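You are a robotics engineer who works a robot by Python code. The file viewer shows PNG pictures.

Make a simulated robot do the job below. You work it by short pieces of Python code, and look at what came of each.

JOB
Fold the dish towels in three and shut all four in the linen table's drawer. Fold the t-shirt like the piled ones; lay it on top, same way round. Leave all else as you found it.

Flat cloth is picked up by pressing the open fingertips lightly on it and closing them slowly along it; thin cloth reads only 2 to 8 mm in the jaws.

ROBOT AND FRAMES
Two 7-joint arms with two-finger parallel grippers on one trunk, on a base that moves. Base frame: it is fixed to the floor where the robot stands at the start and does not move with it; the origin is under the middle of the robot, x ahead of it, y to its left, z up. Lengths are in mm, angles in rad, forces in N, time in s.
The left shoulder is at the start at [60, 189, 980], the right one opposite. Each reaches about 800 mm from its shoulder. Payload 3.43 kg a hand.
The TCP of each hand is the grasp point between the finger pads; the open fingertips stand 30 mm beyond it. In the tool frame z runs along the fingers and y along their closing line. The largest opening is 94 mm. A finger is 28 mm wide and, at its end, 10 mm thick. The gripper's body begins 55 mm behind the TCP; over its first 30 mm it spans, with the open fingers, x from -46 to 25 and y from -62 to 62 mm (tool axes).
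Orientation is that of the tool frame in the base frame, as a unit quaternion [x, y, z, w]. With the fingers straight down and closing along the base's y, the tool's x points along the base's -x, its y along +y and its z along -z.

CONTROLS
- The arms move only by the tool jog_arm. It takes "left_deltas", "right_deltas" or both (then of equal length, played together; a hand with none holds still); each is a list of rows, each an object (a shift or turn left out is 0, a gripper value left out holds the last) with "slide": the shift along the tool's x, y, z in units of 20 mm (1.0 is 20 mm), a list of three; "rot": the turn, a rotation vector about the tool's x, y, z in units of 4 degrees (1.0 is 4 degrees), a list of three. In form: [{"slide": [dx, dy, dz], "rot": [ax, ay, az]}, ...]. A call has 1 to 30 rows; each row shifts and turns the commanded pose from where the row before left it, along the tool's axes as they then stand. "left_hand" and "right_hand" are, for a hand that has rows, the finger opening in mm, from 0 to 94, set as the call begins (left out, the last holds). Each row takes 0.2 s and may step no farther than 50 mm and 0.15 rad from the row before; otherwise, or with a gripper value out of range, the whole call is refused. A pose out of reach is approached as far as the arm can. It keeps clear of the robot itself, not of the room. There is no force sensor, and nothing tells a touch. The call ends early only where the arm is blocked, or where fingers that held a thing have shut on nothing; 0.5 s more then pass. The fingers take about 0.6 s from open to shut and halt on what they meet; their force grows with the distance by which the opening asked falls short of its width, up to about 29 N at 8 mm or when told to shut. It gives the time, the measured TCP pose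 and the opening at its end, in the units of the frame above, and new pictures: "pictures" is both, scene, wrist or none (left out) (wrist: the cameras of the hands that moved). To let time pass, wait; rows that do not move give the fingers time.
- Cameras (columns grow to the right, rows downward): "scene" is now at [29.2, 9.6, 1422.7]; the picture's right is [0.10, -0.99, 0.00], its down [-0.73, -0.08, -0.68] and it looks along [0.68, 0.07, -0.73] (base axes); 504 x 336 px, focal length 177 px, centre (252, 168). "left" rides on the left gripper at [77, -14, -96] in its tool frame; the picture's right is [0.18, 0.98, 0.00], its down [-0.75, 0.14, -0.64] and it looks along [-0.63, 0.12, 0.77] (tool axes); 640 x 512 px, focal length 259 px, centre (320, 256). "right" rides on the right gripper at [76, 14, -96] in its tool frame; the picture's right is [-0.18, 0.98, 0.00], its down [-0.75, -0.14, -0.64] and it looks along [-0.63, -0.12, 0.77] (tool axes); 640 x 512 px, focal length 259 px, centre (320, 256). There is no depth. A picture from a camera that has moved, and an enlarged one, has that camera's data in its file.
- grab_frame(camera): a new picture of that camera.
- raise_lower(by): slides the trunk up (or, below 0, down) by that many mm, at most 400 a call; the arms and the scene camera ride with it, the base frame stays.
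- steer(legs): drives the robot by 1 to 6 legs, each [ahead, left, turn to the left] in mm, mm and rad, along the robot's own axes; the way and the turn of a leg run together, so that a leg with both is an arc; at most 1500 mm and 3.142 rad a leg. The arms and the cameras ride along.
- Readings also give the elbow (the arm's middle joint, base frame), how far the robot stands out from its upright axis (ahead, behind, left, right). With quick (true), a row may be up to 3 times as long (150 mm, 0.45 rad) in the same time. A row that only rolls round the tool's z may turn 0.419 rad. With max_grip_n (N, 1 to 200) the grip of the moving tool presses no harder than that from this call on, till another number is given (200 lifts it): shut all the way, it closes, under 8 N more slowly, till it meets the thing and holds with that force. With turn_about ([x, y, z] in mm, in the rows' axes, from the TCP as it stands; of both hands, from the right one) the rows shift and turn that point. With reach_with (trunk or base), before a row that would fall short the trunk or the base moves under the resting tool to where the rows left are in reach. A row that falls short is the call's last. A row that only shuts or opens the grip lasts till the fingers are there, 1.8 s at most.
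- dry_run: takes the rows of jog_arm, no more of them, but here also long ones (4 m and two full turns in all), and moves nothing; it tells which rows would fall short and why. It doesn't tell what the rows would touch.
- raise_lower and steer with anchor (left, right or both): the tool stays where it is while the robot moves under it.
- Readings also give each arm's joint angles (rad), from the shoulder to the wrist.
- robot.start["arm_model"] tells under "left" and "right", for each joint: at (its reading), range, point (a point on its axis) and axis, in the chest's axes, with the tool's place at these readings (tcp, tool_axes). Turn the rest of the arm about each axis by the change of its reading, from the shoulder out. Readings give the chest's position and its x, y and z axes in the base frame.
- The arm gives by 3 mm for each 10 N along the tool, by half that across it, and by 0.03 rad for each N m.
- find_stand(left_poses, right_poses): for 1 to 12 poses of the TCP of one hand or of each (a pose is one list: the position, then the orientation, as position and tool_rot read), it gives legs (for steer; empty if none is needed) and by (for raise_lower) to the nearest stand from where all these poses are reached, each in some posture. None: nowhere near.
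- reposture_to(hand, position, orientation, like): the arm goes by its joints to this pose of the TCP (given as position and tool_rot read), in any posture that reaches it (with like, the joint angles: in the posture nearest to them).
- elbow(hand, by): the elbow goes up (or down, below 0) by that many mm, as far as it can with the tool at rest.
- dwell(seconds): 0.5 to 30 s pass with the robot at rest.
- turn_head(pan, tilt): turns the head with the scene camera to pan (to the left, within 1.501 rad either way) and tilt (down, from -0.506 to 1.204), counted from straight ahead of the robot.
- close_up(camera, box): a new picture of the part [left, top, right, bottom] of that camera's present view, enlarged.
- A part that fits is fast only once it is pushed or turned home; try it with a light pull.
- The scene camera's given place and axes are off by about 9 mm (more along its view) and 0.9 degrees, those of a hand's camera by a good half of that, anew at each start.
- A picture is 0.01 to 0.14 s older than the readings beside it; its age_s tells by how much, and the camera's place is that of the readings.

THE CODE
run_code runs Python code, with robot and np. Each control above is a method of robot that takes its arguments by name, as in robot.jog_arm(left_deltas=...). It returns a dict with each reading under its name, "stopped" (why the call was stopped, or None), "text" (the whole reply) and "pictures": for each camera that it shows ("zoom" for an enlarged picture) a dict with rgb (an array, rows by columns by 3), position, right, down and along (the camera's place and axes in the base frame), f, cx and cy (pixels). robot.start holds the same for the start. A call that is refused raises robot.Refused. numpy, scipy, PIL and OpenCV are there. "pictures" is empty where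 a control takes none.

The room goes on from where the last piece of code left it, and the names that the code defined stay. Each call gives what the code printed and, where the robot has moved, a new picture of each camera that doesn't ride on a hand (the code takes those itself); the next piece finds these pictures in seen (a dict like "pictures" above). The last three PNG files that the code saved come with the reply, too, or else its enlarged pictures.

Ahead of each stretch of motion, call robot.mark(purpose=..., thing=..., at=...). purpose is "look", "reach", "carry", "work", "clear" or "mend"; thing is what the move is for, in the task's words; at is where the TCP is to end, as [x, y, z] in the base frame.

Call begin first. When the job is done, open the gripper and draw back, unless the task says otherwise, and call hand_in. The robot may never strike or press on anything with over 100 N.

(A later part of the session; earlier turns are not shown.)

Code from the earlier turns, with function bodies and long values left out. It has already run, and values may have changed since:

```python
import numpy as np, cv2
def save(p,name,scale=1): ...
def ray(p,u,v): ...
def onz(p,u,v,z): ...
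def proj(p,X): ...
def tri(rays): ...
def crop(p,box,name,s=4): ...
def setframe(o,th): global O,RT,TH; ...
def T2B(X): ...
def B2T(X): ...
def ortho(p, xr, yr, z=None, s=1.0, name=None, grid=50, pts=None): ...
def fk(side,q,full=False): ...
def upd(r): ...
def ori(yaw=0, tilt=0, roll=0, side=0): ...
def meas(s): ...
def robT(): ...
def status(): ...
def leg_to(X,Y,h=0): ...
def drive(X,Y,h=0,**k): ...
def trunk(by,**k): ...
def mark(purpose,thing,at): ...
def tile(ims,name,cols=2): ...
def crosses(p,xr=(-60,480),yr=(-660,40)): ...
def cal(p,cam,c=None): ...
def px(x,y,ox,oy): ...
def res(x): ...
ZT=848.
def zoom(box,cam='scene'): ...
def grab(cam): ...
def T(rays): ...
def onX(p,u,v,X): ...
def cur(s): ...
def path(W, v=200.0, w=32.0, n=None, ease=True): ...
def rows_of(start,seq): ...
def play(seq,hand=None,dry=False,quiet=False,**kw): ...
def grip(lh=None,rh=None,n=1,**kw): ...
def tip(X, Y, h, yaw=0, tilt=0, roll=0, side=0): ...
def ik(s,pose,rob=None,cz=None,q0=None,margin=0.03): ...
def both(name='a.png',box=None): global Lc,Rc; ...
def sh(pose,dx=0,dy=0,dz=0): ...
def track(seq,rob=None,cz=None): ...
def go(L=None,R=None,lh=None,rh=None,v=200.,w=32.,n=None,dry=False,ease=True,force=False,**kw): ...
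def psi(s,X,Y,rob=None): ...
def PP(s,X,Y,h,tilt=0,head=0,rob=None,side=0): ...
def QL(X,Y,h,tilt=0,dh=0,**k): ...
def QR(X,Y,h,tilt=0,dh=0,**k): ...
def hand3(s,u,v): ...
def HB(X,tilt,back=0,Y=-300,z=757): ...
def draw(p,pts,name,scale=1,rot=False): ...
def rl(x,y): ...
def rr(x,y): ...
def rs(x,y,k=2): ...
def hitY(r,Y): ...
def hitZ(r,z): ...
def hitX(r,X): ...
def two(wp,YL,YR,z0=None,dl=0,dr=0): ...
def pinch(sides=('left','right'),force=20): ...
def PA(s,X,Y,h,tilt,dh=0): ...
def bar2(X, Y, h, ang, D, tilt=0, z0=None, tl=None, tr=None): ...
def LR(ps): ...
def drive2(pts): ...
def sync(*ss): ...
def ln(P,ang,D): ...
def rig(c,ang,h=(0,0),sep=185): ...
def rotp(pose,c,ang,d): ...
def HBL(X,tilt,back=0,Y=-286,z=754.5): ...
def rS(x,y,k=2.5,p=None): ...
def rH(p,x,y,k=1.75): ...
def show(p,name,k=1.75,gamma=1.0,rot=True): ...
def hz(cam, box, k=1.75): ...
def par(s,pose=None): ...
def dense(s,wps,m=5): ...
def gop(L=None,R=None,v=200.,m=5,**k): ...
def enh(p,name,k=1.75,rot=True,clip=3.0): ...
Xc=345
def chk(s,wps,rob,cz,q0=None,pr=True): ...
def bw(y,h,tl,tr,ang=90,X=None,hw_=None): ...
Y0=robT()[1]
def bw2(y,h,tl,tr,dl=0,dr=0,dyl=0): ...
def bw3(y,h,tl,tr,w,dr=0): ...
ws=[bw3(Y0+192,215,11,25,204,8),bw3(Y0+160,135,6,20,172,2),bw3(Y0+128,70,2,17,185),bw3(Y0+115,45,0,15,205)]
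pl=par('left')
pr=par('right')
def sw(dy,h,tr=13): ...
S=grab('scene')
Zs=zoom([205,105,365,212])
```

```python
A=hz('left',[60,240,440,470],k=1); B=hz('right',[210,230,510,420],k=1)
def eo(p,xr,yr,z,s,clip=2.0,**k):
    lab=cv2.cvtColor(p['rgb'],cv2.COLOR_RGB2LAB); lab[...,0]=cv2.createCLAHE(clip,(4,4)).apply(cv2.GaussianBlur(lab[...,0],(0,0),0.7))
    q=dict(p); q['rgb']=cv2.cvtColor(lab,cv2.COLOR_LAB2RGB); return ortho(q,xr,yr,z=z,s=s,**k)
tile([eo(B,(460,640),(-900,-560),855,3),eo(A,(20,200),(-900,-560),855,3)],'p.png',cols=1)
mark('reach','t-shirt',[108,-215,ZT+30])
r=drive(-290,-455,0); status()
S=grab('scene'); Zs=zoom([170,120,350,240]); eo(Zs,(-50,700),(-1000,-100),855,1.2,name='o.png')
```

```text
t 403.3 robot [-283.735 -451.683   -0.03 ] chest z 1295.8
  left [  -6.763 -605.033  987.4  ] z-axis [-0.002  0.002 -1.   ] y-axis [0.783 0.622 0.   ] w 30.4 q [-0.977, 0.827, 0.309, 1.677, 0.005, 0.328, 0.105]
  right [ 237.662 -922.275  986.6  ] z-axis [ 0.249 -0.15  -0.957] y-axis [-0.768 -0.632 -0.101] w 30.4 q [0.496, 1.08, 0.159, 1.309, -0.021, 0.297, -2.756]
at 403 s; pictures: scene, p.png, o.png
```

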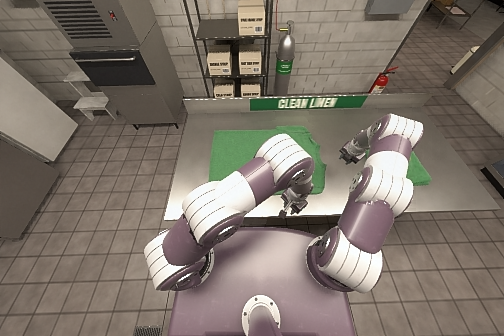

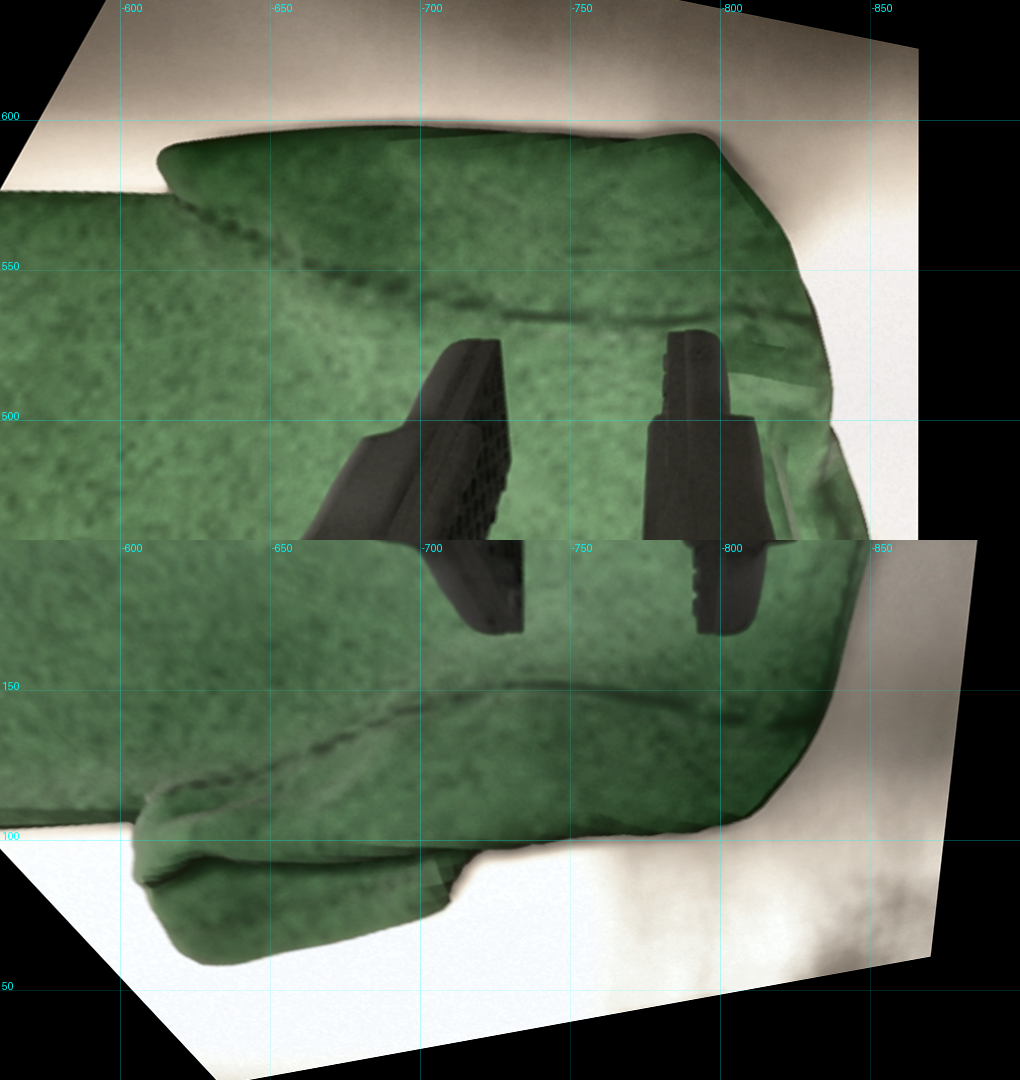

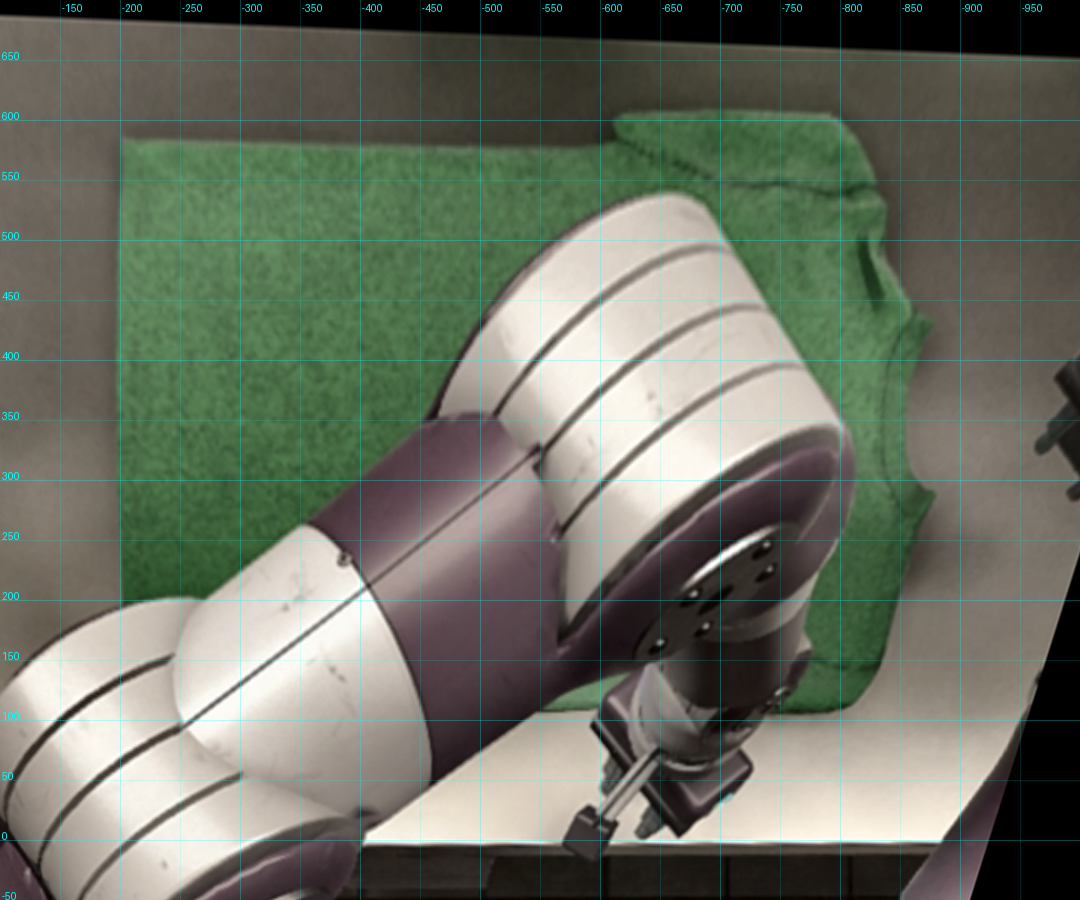

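```python
print(par('left'),par('right'))
gop(L=[(50,-420,110,0,-65),(100,-250,75,0,-86),(106,-222,42,0,-90)],R=[(150,-800,105,8,120),(85,-690,75,0,90),(74,-668,42,0,80)],v=[220,200,110],w=50)
Lc=grab('left');Rc=grab('right'); tile([enh(Lc,None,1,clip=1.5),enh(Rc,None,1,clip=1.5)],'a.png')
B=hz('right',[190,220,470,450],k=1); enh(B,'p.png',clip=2)
Zs=zoom([170,120,350,240]); eo(Zs,(-50,700),(-1000,-100),855,1.2,name='o.png')
```

```text
[  -6.813 -604.965  109.366   -0.162  -51.508] [ 245.138 -926.776  108.924   16.912  128.625]
t=407.1 left at [ 106.724 -220.437  919.6  ] err [ 0.724  1.563 -0.4  ] rot err [-0.1  0.1 -0.2] w 30.4
t=407.1 right at [  74.145 -665.51   917.7  ] err [0.145 2.49  0.   ] rot err [-0.2  0.1  0.2] w 30.4
at 407 s; pictures: scene, a.png, p.png, o.png
```

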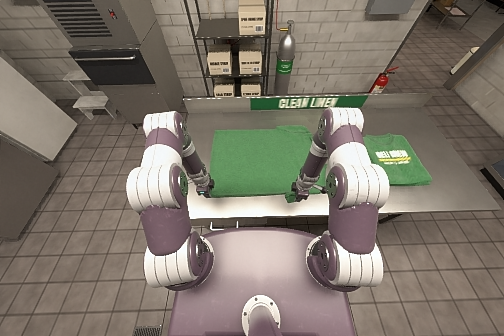

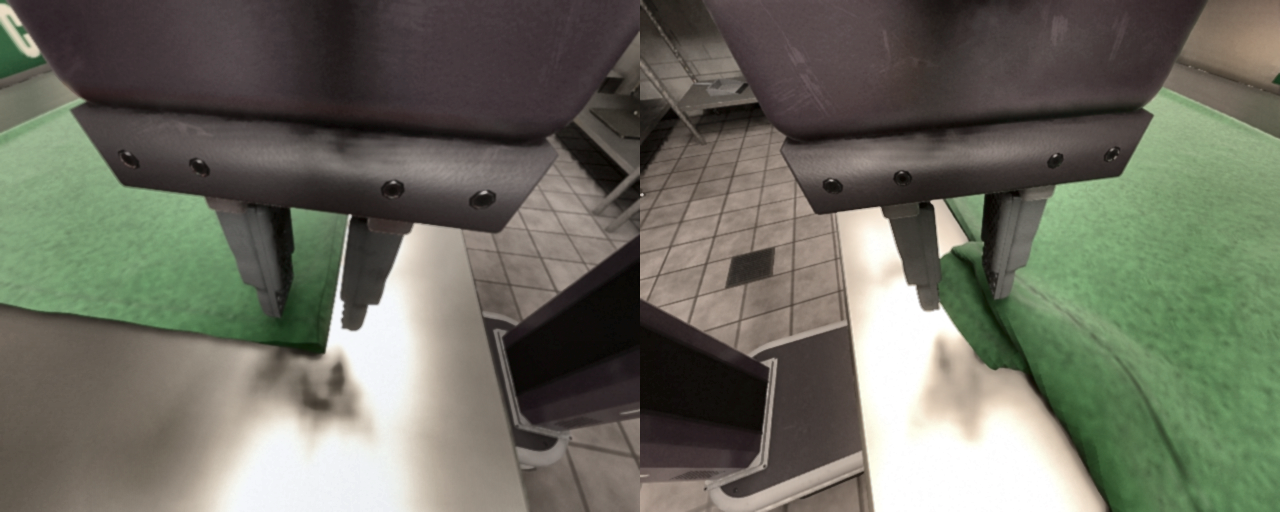

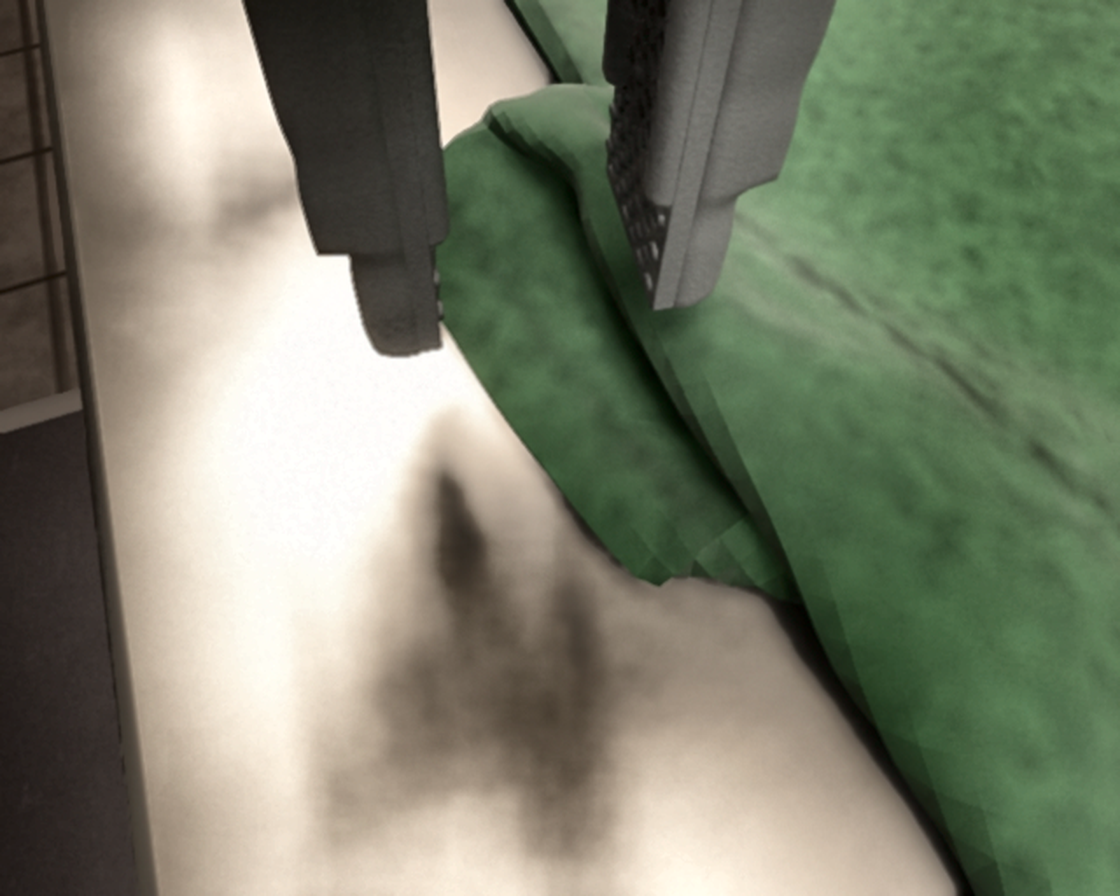

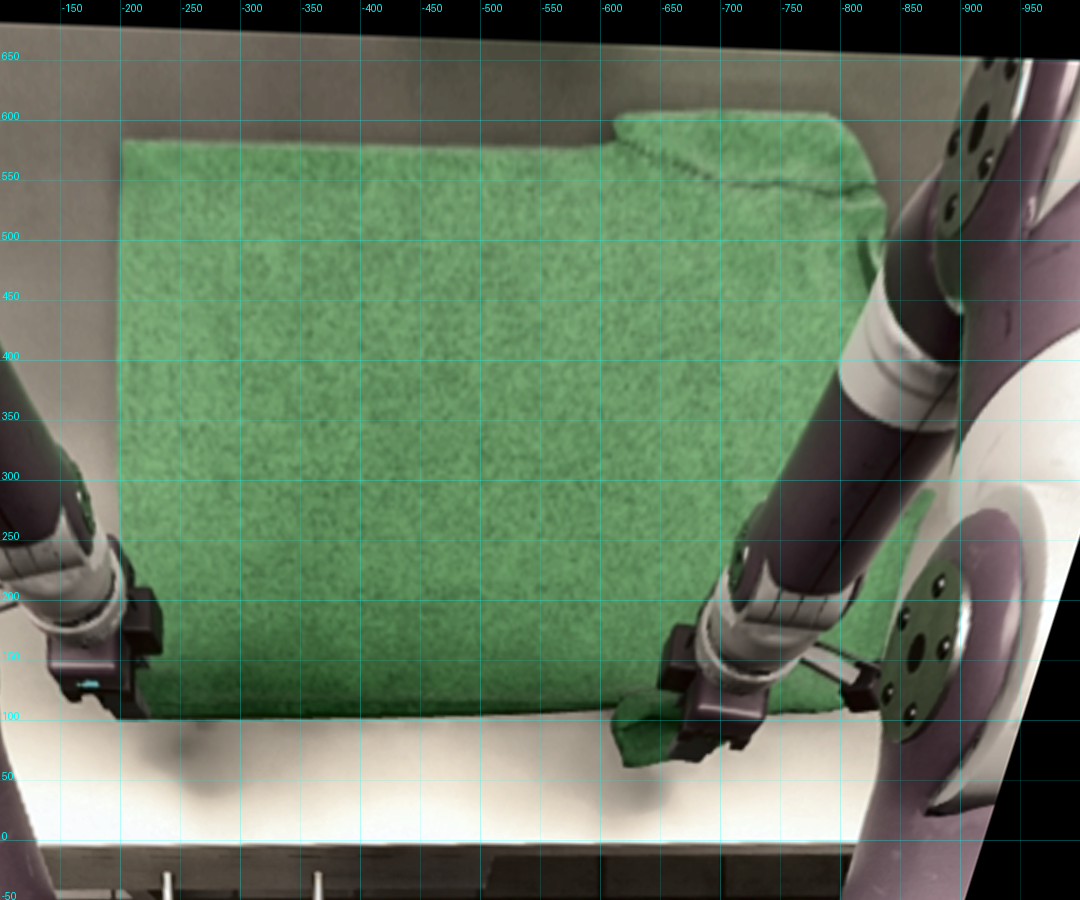

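```python
print('hem corner',hitZ(rl(324,352),849),'edge',hitZ(rl(331,310),850),hitZ(rl(343,240),850))
for p in [(443,320),(520,440),(580,520),(640,582),(662,586),(690,577)]: print(p,hitZ(rH(B,*p),850).round(1))
for p in [(650,365),(740,490),(790,570)]: print('root',p,hitZ(rH(B,*p),860).round(1))
```

```text
hem corner [  99.162 -211.488  849.   ] edge [  99.319 -241.368  850.   ] [  99.493 -311.593  850.   ]
(443, 320) [  61.8 -649.   850. ]
(520, 440) [  67.  -676.7  850. ]
(580, 520) [  71.4 -693.3  850. ]
(640, 582) [  76.6 -705.9  850. ]
(662, 586) [  79.7 -707.7  850. ]
(690, 577) [  84.5 -708.   850. ]
root (650, 365) [  91.6 -676.   860. ]
root (740, 490) [  95.6 -701.1  860. ]
root (790, 570) [  96.7 -714.7  860. ]
at 407 s; pictures: none, as the robot has not moved
```

```python
gop(L=[(106,-231,0,0,-90)],R=[(68.5,-677,0,0,100)],v=60,w=35)
A=hz('left',[220,220,445,400],k=1); B=hz('right',[200,220,425,400],k=1)
tile([enh(A,None,1,clip=2),enh(B,None,1,clip=2)],'a.png')
```

```text
t=408.4 left at [ 106.585 -229.702  880.9  ] err [0.585 1.298 2.9  ] rot err [ 0.  -0.4 -0.2] w 30.4
t=408.4 right at [  68.766 -675.056  879.3  ] err [0.266 1.944 3.6  ] rot err [-0.  -0.4  0.1] w 30.4
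at 408 s; pictures: scene, a.png
```

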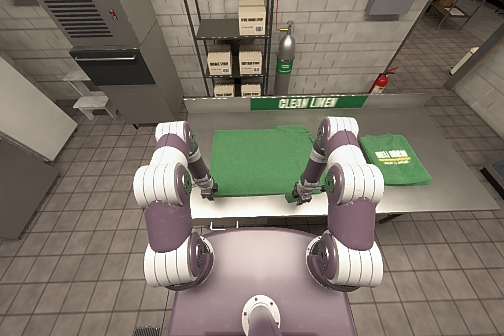

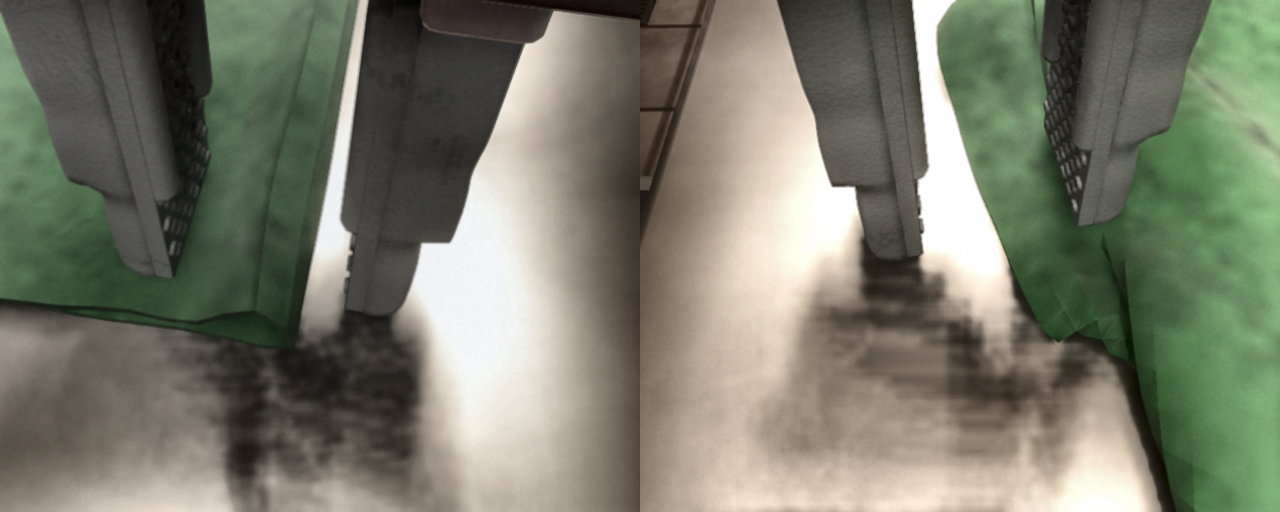

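```python
def sweep_pinch(d,force=25,N=9,dz=0.7):
    P={s:cur(s) for s in d}
    play({s:[sh(P[s],d[s][0]*(i+1)/N,d[s][1]*(i+1)/N,dz*min(1,(i+1)/2)) for i in range(N)] for s in d},{s:0 for s in d},max_grip_n=7)
    play({s:[cur(s)] for s in d},{s:0 for s in d},max_grip_n=force)
sweep_pinch({'left':(11,0),'right':(9,1.6)})
A=hz('left',[220,220,445,400],k=1); B=hz('right',[200,220,425,400],k=1)
tile([enh(A,None,1,clip=2),enh(B,None,1,clip=2)],'a.png')
```

```text
t=410.9 left at [ 117.348 -229.914  881.1  ] err [0.348 1.086 2.4  ] rot err [ 0.   0.  -0.3] w 3.1
t=410.9 right at [  77.522 -673.727  879.2  ] err [0.022 1.673 2.8  ] rot err [ 0.1 -0.4  0.2] w 2.6
t=411.4 left at [ 117.348 -229.914  881.1  ] err [0.348 1.086 2.4  ] rot err [ 0.   0.  -0.3] w 2.6
t=411.4 right at [  77.717 -673.837  879.3  ] err [0.217 1.563 2.9  ] rot err [ 0.1 -0.   0.5] w 2.1
at 411 s; pictures: scene, a.png
```

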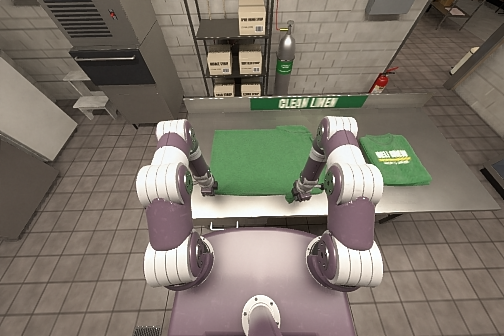

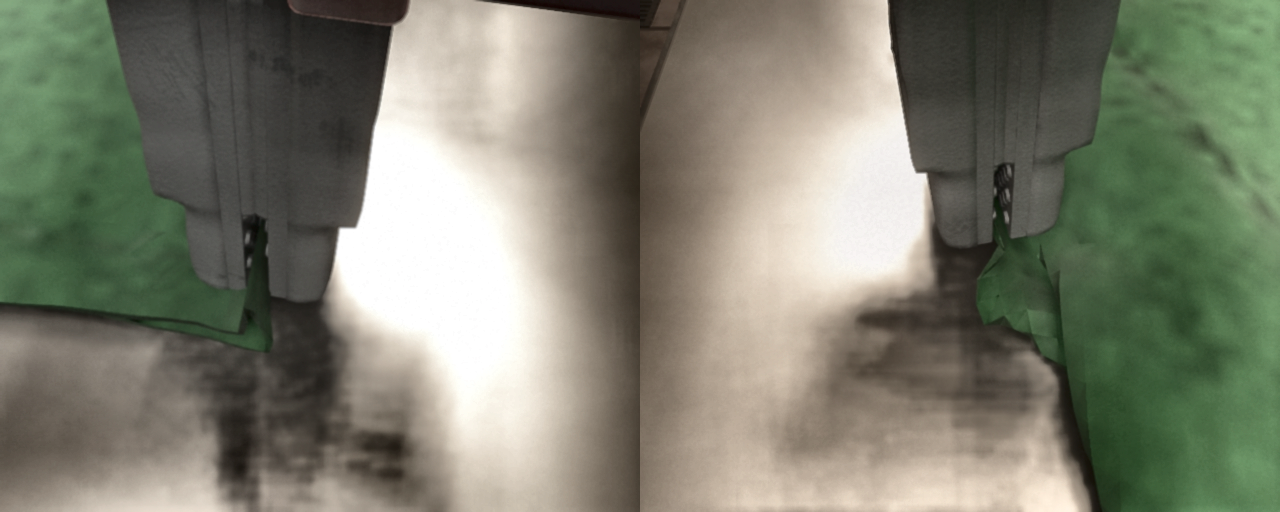

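```python
mark('work','t-shirt',[35,-680,ZT+70])
gop(L=[(117,-231,8,0,-90),(119,-231,18,0,-90)],R=[(66,-677,18,0,100),(36,-682,40,0,100)],v=70)
B=hz('right',[150,100,640,500],k=1); enh(B,'p.png',clip=2)
Zs=zoom([170,120,350,240]); eo(Zs,(-50,700),(-1000,-100),855,1.2,name='o.png')
```

```text
t=413.0 left at [ 119.485 -230.04   895.8  ] err [ 0.485  0.96  -0.2  ] rot err [-0.   0.2 -0.3] w 2.6
t=413.0 right at [  36.595 -680.13   916.5  ] err [0.595 1.87  0.8  ] rot err [0.1 0.2 0.4] w 2.1
at 413 s; pictures: scene, p.png, o.png
```

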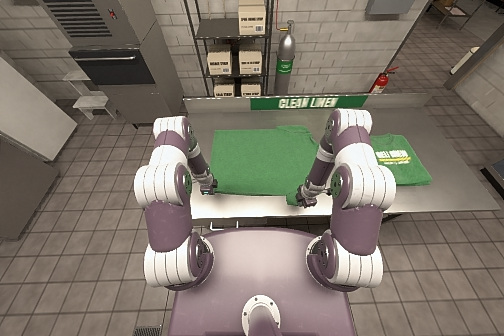

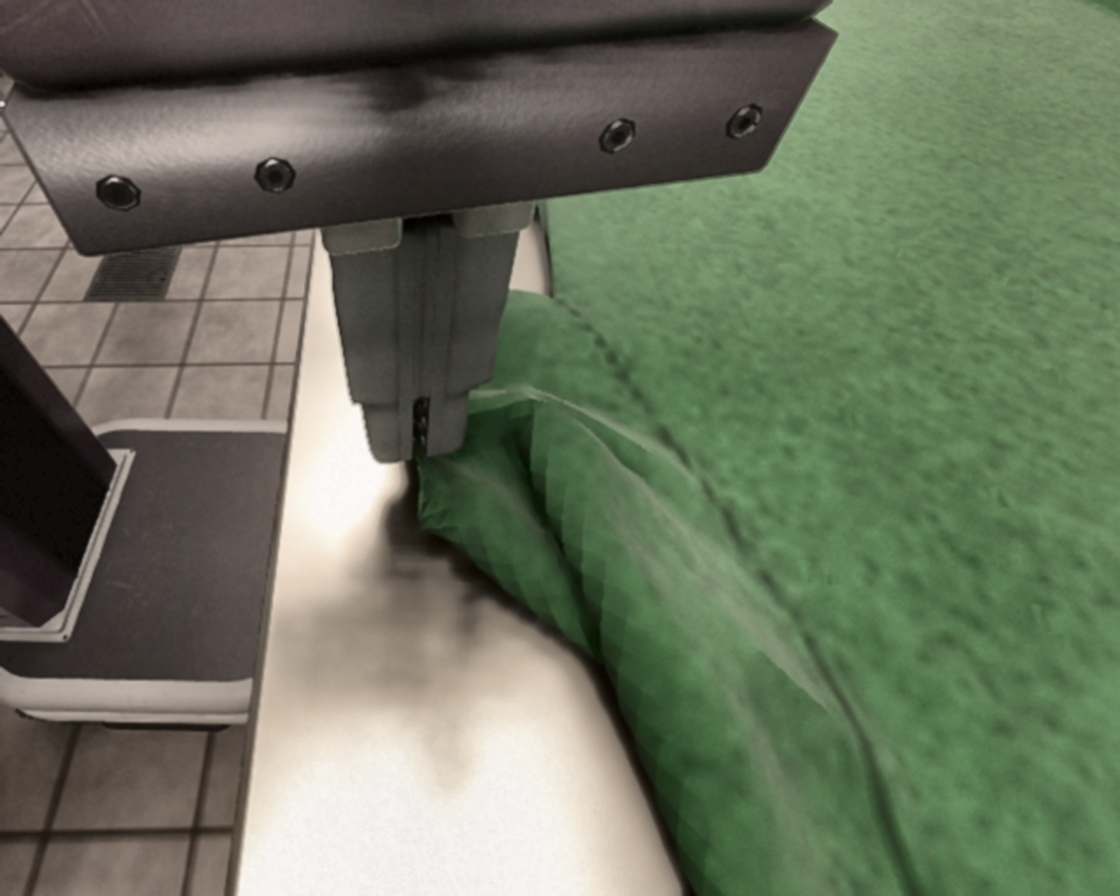

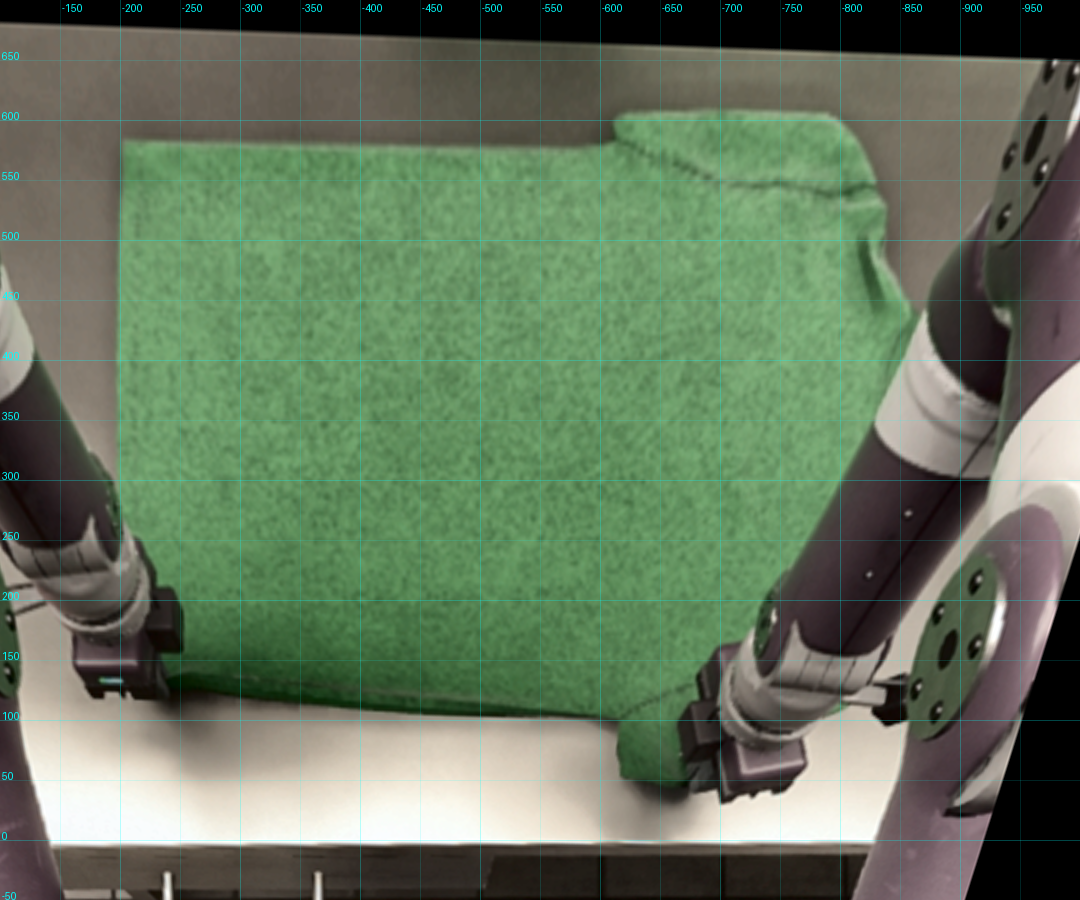

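```python
XF=207
th=np.radians([38,65,92,120,148])
Lw=[(XF-85*np.cos(t),-230,3+79*np.sin(t),tl,-90) for t,tl in zip(th,[0,0,0,2,4])]+[(282,-230,17,5,-90)]
Rw=[(XF-177*np.cos(t),-678,3+163*np.sin(t),tl,hd) for t,tl,hd in zip(th,[0,2,7,14,21],[97,93,88,84,81])]+[(378,-677,24,24,80)]
mark('work','t-shirt',[366,-677,ZT+50])
gop(L=Lw,R=Rw,v=[130,150,150,140,130,90])
Lc=grab('left');Rc=grab('right'); tile([enh(Lc,None,1,clip=1.5),enh(Rc,None,1,clip=1.5)],'a.png')
Zs=zoom([170,120,350,240]); eo(Zs,(-50,700),(-1000,-100),855,1.2,name='o.png')
```

```text
t=417.5 left at [ 280.038 -228.882  894.4  ] err [ 0.647  1.299 -0.558] rot err [-0.4  0.2 -0.2] w 2.6
t=417.5 right at [ 366.668 -674.293  897.5  ] err [ 0.851  2.013 -0.179] rot err [-0.3  0.4  0.4] w 2.1
at 418 s; pictures: scene, a.png, o.png
```

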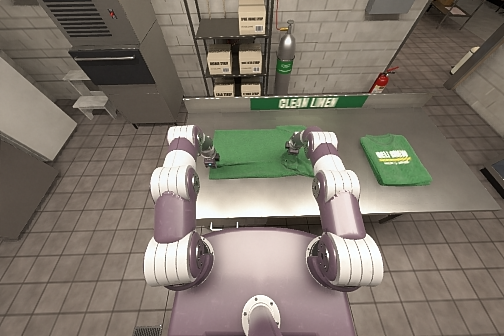

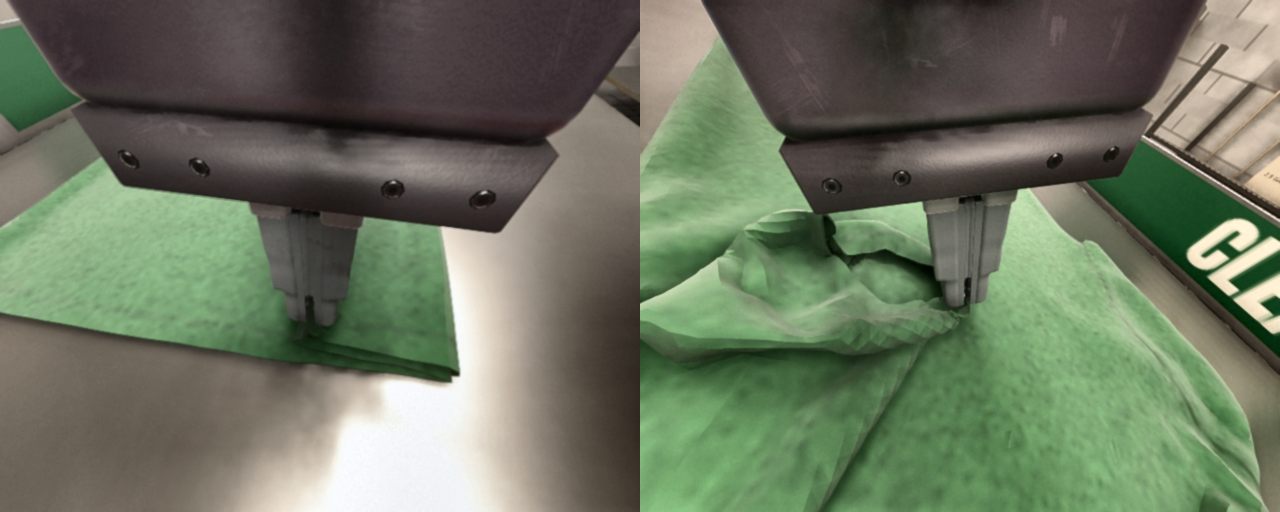

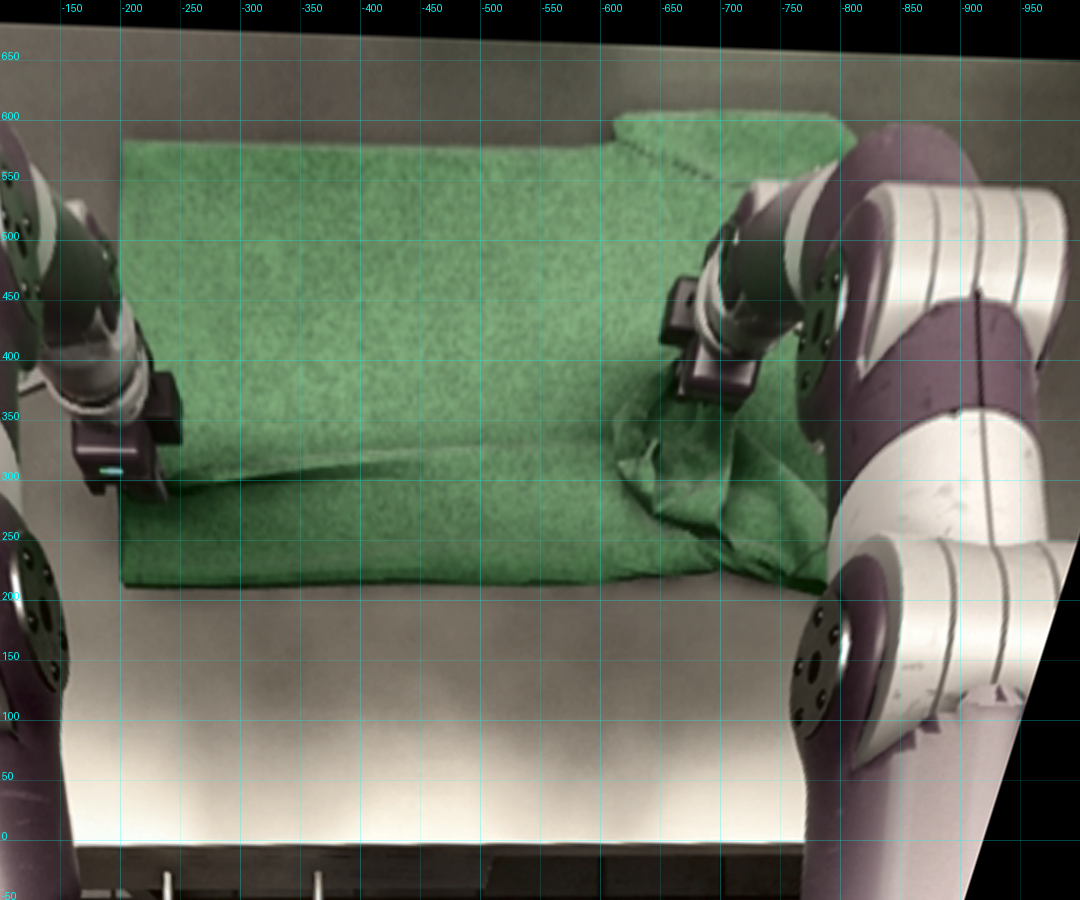

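```python
B=hz('right',[0,180,380,512],k=1); enh(B,'p.png',clip=2)
Z2=zoom([272,145,326,186]); enh(Z2,'s.png',2.2,False,2.0)
```

```text
at 418 s; pictures: p.png, s.png
```

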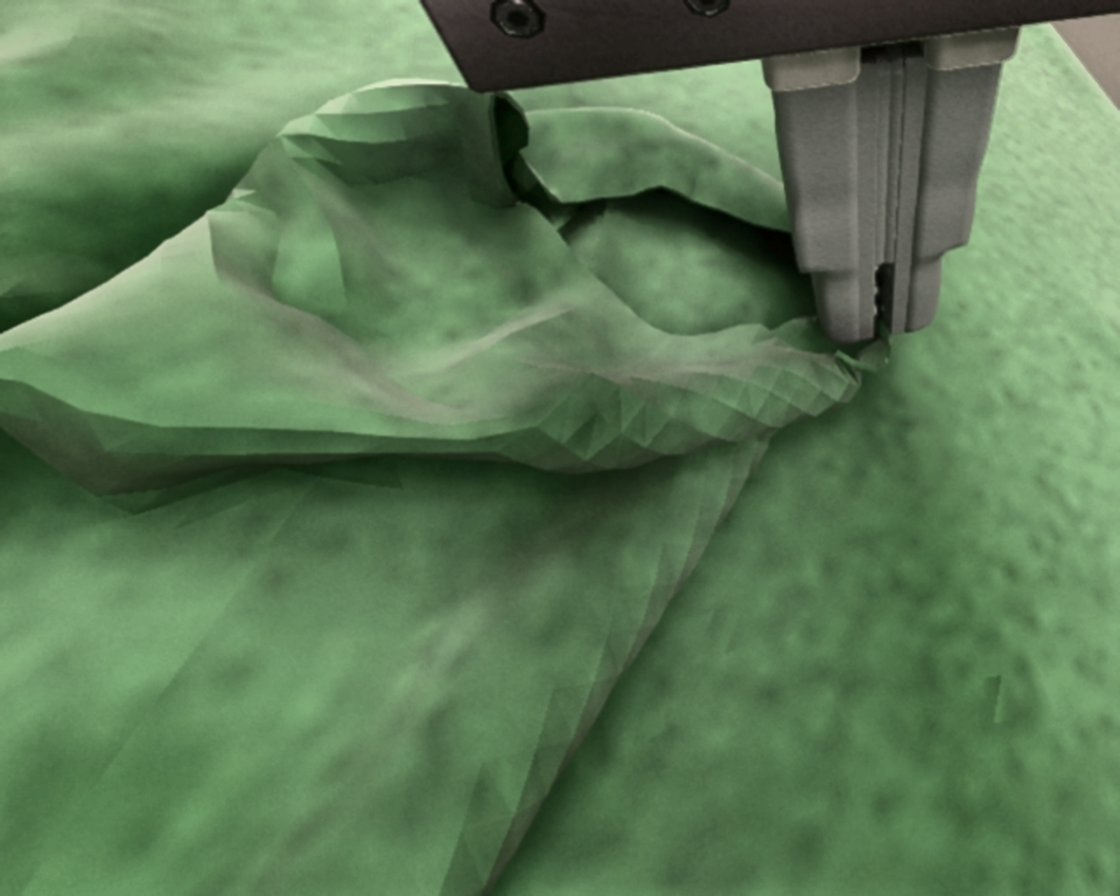

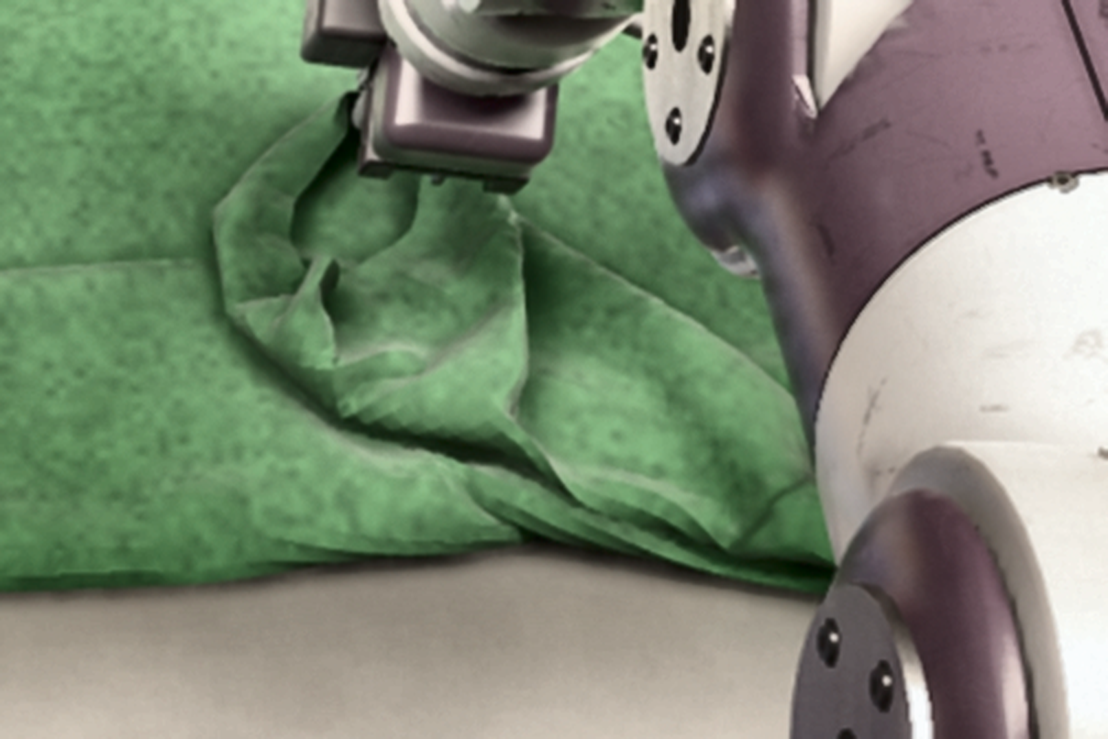

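```python
mark('clear','t-shirt',[300,-230,ZT+150])
gop(L=[(283,-230,9,5,-90)],R=[(378,-677,12,24,80)],v=50)
gop(L=[(291,-230,7,6,-90),(324,-230,7,10,-90),(326,-230,32,10,-90),(300,-225,110,6,-90)],R=[(386,-677,8,25,80),(415,-677,8,28,80),(416,-677,35,28,80),(350,-690,120,18,85)],lh=30,rh=30,v=[25,55,80,150])
B=hz('right',[0,180,520,512],k=1); enh(B,'p.png',clip=2)
Z2=zoom([265,135,335,186]); enh(Z2,'s.png',2.2,False,2.0)
Zs=zoom([170,120,350,240]); eo(Zs,(100,700),(-1000,-100),855,1.2,name='o.png')
```

```text
t=418.3 left at [ 281.452 -228.652  886.3  ] err [ 1.06   1.529 -0.658] rot err [-0.3  0.2 -0.2] w 2.6
t=418.3 right at [ 366.473 -674.184  886.3  ] err [0.656 2.123 0.621] rot err [-0.3  0.4  0.4] w 2.1
t=421.4 left at [ 298.34  -223.641  986.9  ] err [ 1.467  1.599 -1.032] rot err [-0.5  0.  -0.2] w 29.4
t=421.4 right at [ 341.835 -686.48   993.6  ] err [ 1.074  2.761 -0.651] rot err [-0.2  0.1  0.2] w 29.9
at 421 s; pictures: scene, p.png, s.png, o.png
```

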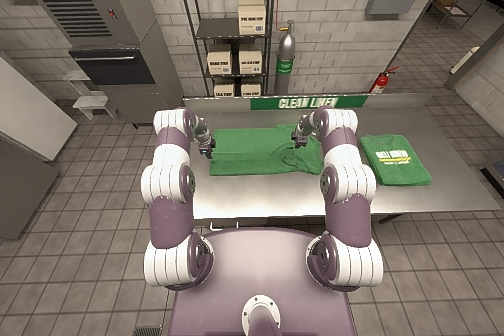

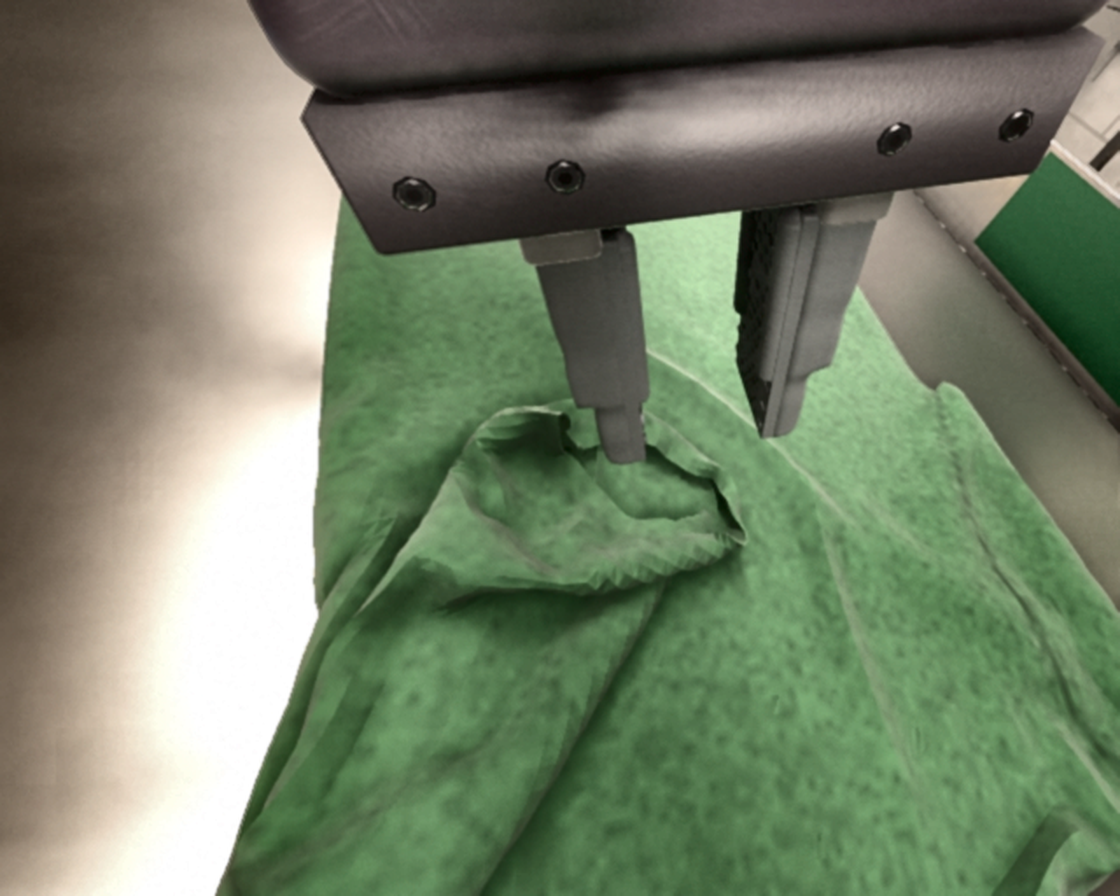

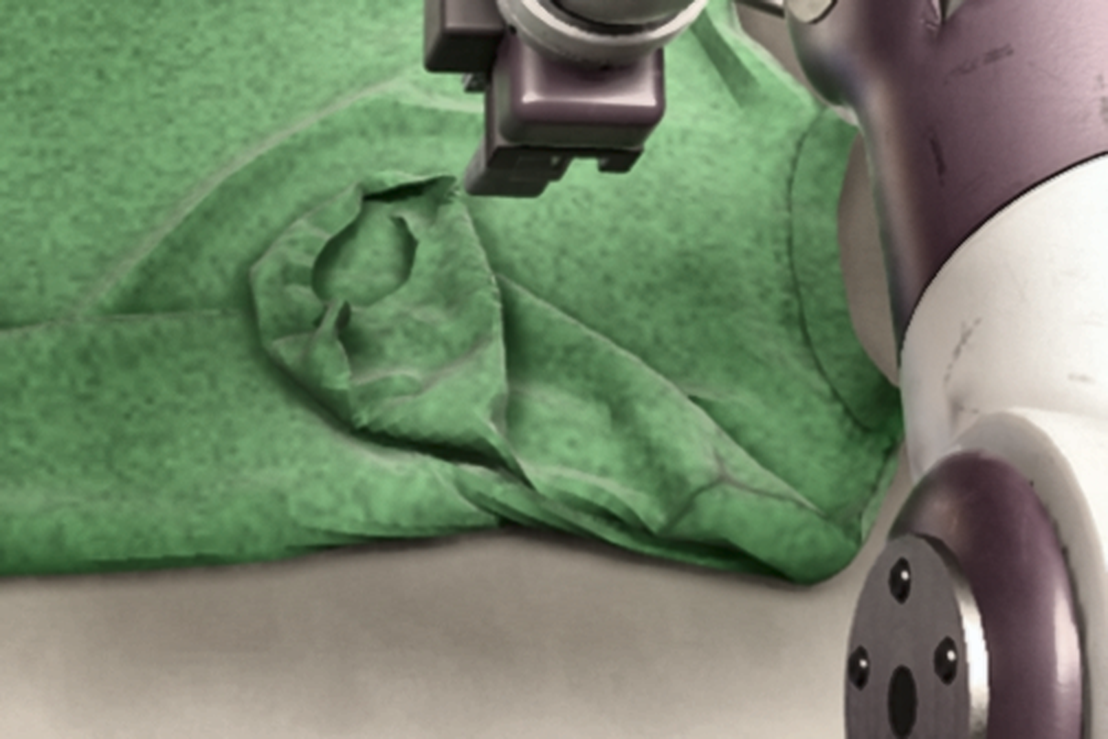

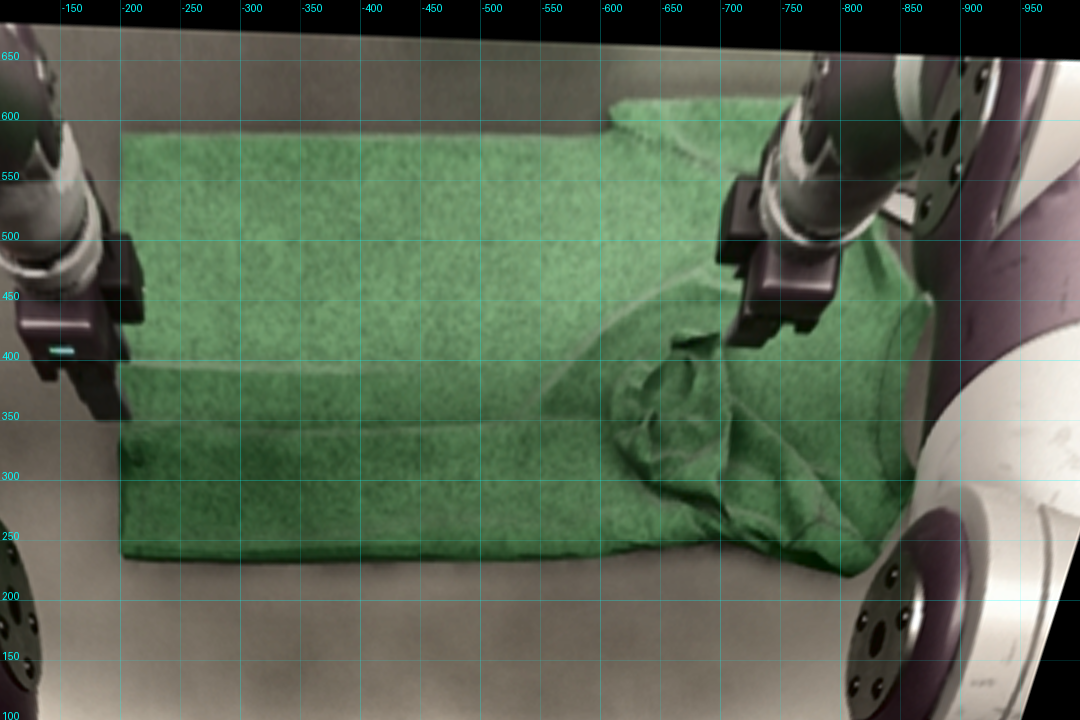

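```python
B2=hz('right',[190,300,370,420],k=1); enh(B2,'p.png',clip=2)
Z3=zoom([277,143,303,169]); enh(Z3,'s.png',2.2,False,2.0)
```

```text
at 421 s; pictures: p.png, s.png
```

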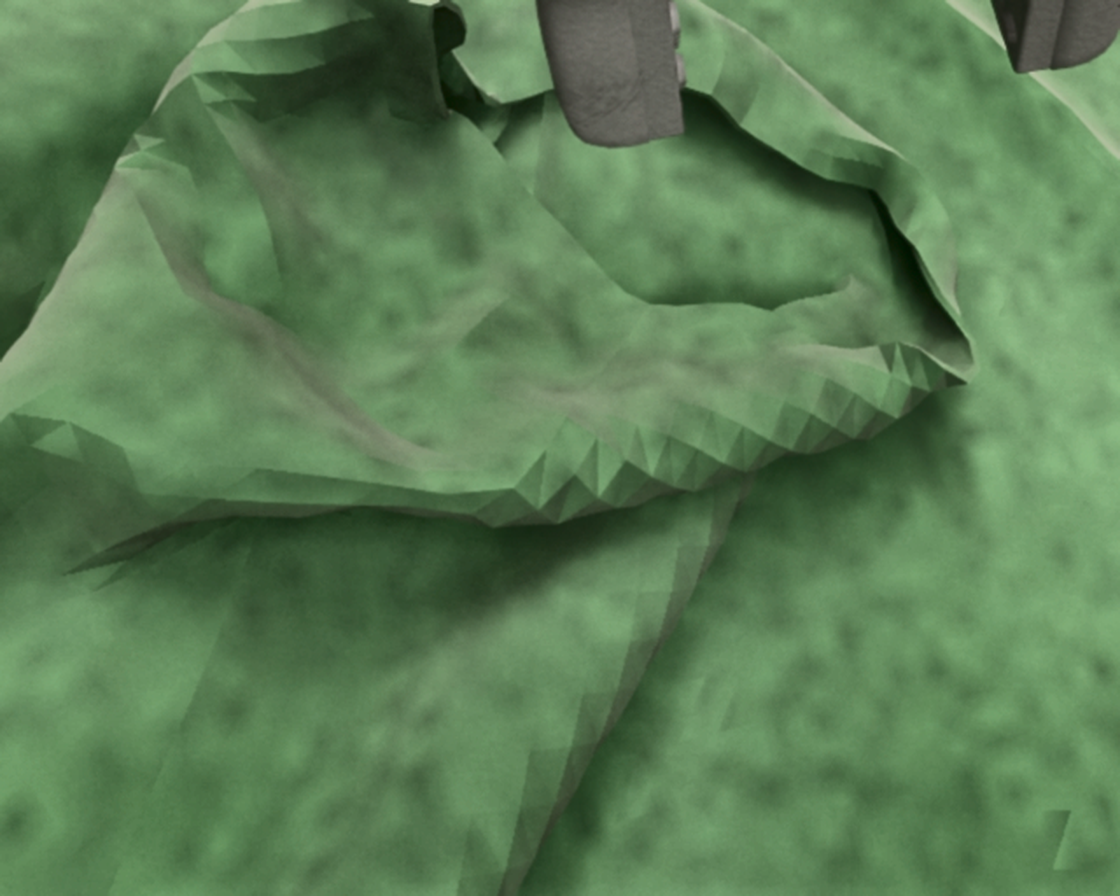

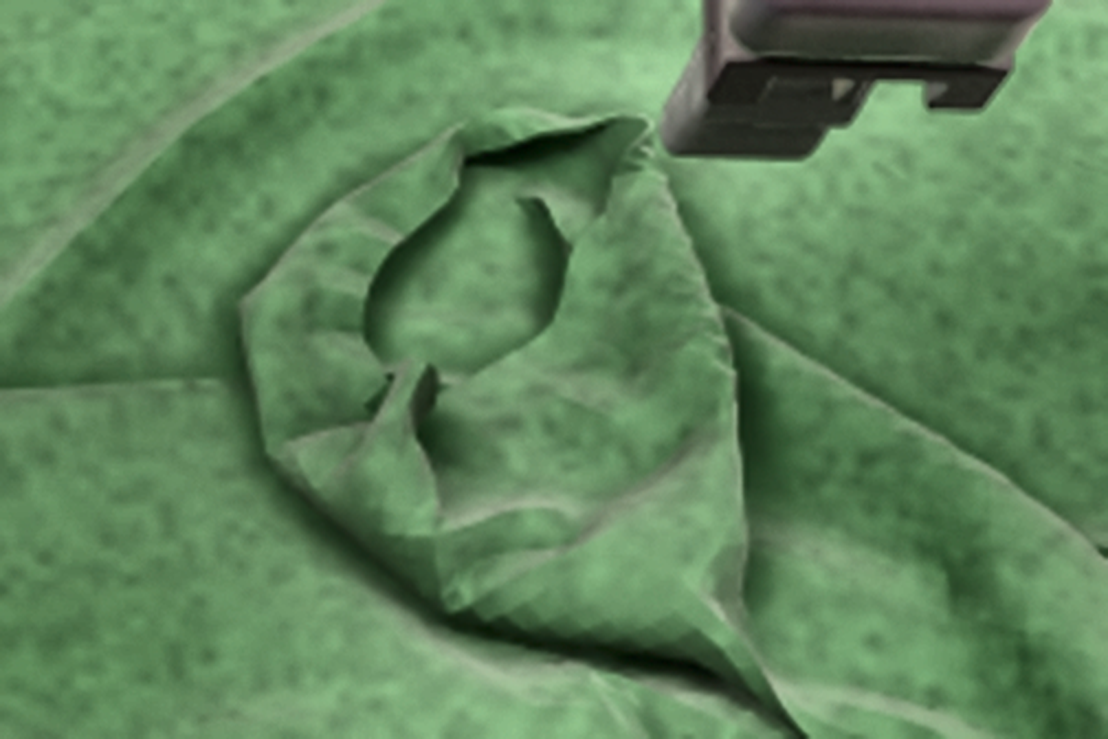

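```python
f=lambda a,b:T([rS(*a,k=2.2,p=Z3),rH(B2,*b)])
print('corner',f((648,122),(972,372)))
print('notch',f((465,160),(872,190)))
print('inner tip',f((520,199),(852,278)))
print('tab',f((428,365),(445,8)))
print('near rim',f((452,605),(125,160)))
print('ridge mid',f((737,400),(495,525)))
print('ridge root',f((740,620),(20,415)))
print('sleeve edge under ridge',f((722,308),(750,478)))
```

```text
corner (array([ 402.836, -694.684,  875.928]), array([1.7, 1.7]))
notch (array([ 403.502, -658.048,  862.979]), array([2.1, 2.1]))
inner tip (array([ 397.86 , -670.098,  856.813]), array([1.7, 1.7]))
tab (array([ 331.133, -636.712,  891.385]), array([1., 1.]))
near rim (array([ 289.615, -641.088,  865.131]), array([1.8, 1.8]))
ridge mid (array([ 331.187, -702.947,  875.578]), array([1.6, 1.6]))
ridge root (array([ 274.436, -688.757,  887.705]), array([3.3, 3.3]))
sleeve edge under ridge (array([ 363.929, -703.875,  868.888]), array([2.8, 2.8]))
at 421 s; pictures: none, as the robot has not moved
```

```python
mark('mend','t-shirt',[316,-635,ZT+52])
gop(R=[(328,-650,85,15,20),(324,-637,24,14,-5)],lh=None,rh=28,v=[150,90],w=55)
B=hz('right',[170,200,480,448],k=1); enh(B,'p.png',clip=2)
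```

```text
t=424.6 right at [ 317.315 -635.344  901.   ] err [ 0.572  1.728 -0.698] rot err [-0.1  0.1  0.1] w 27.0
at 425 s; pictures: scene, p.png
```

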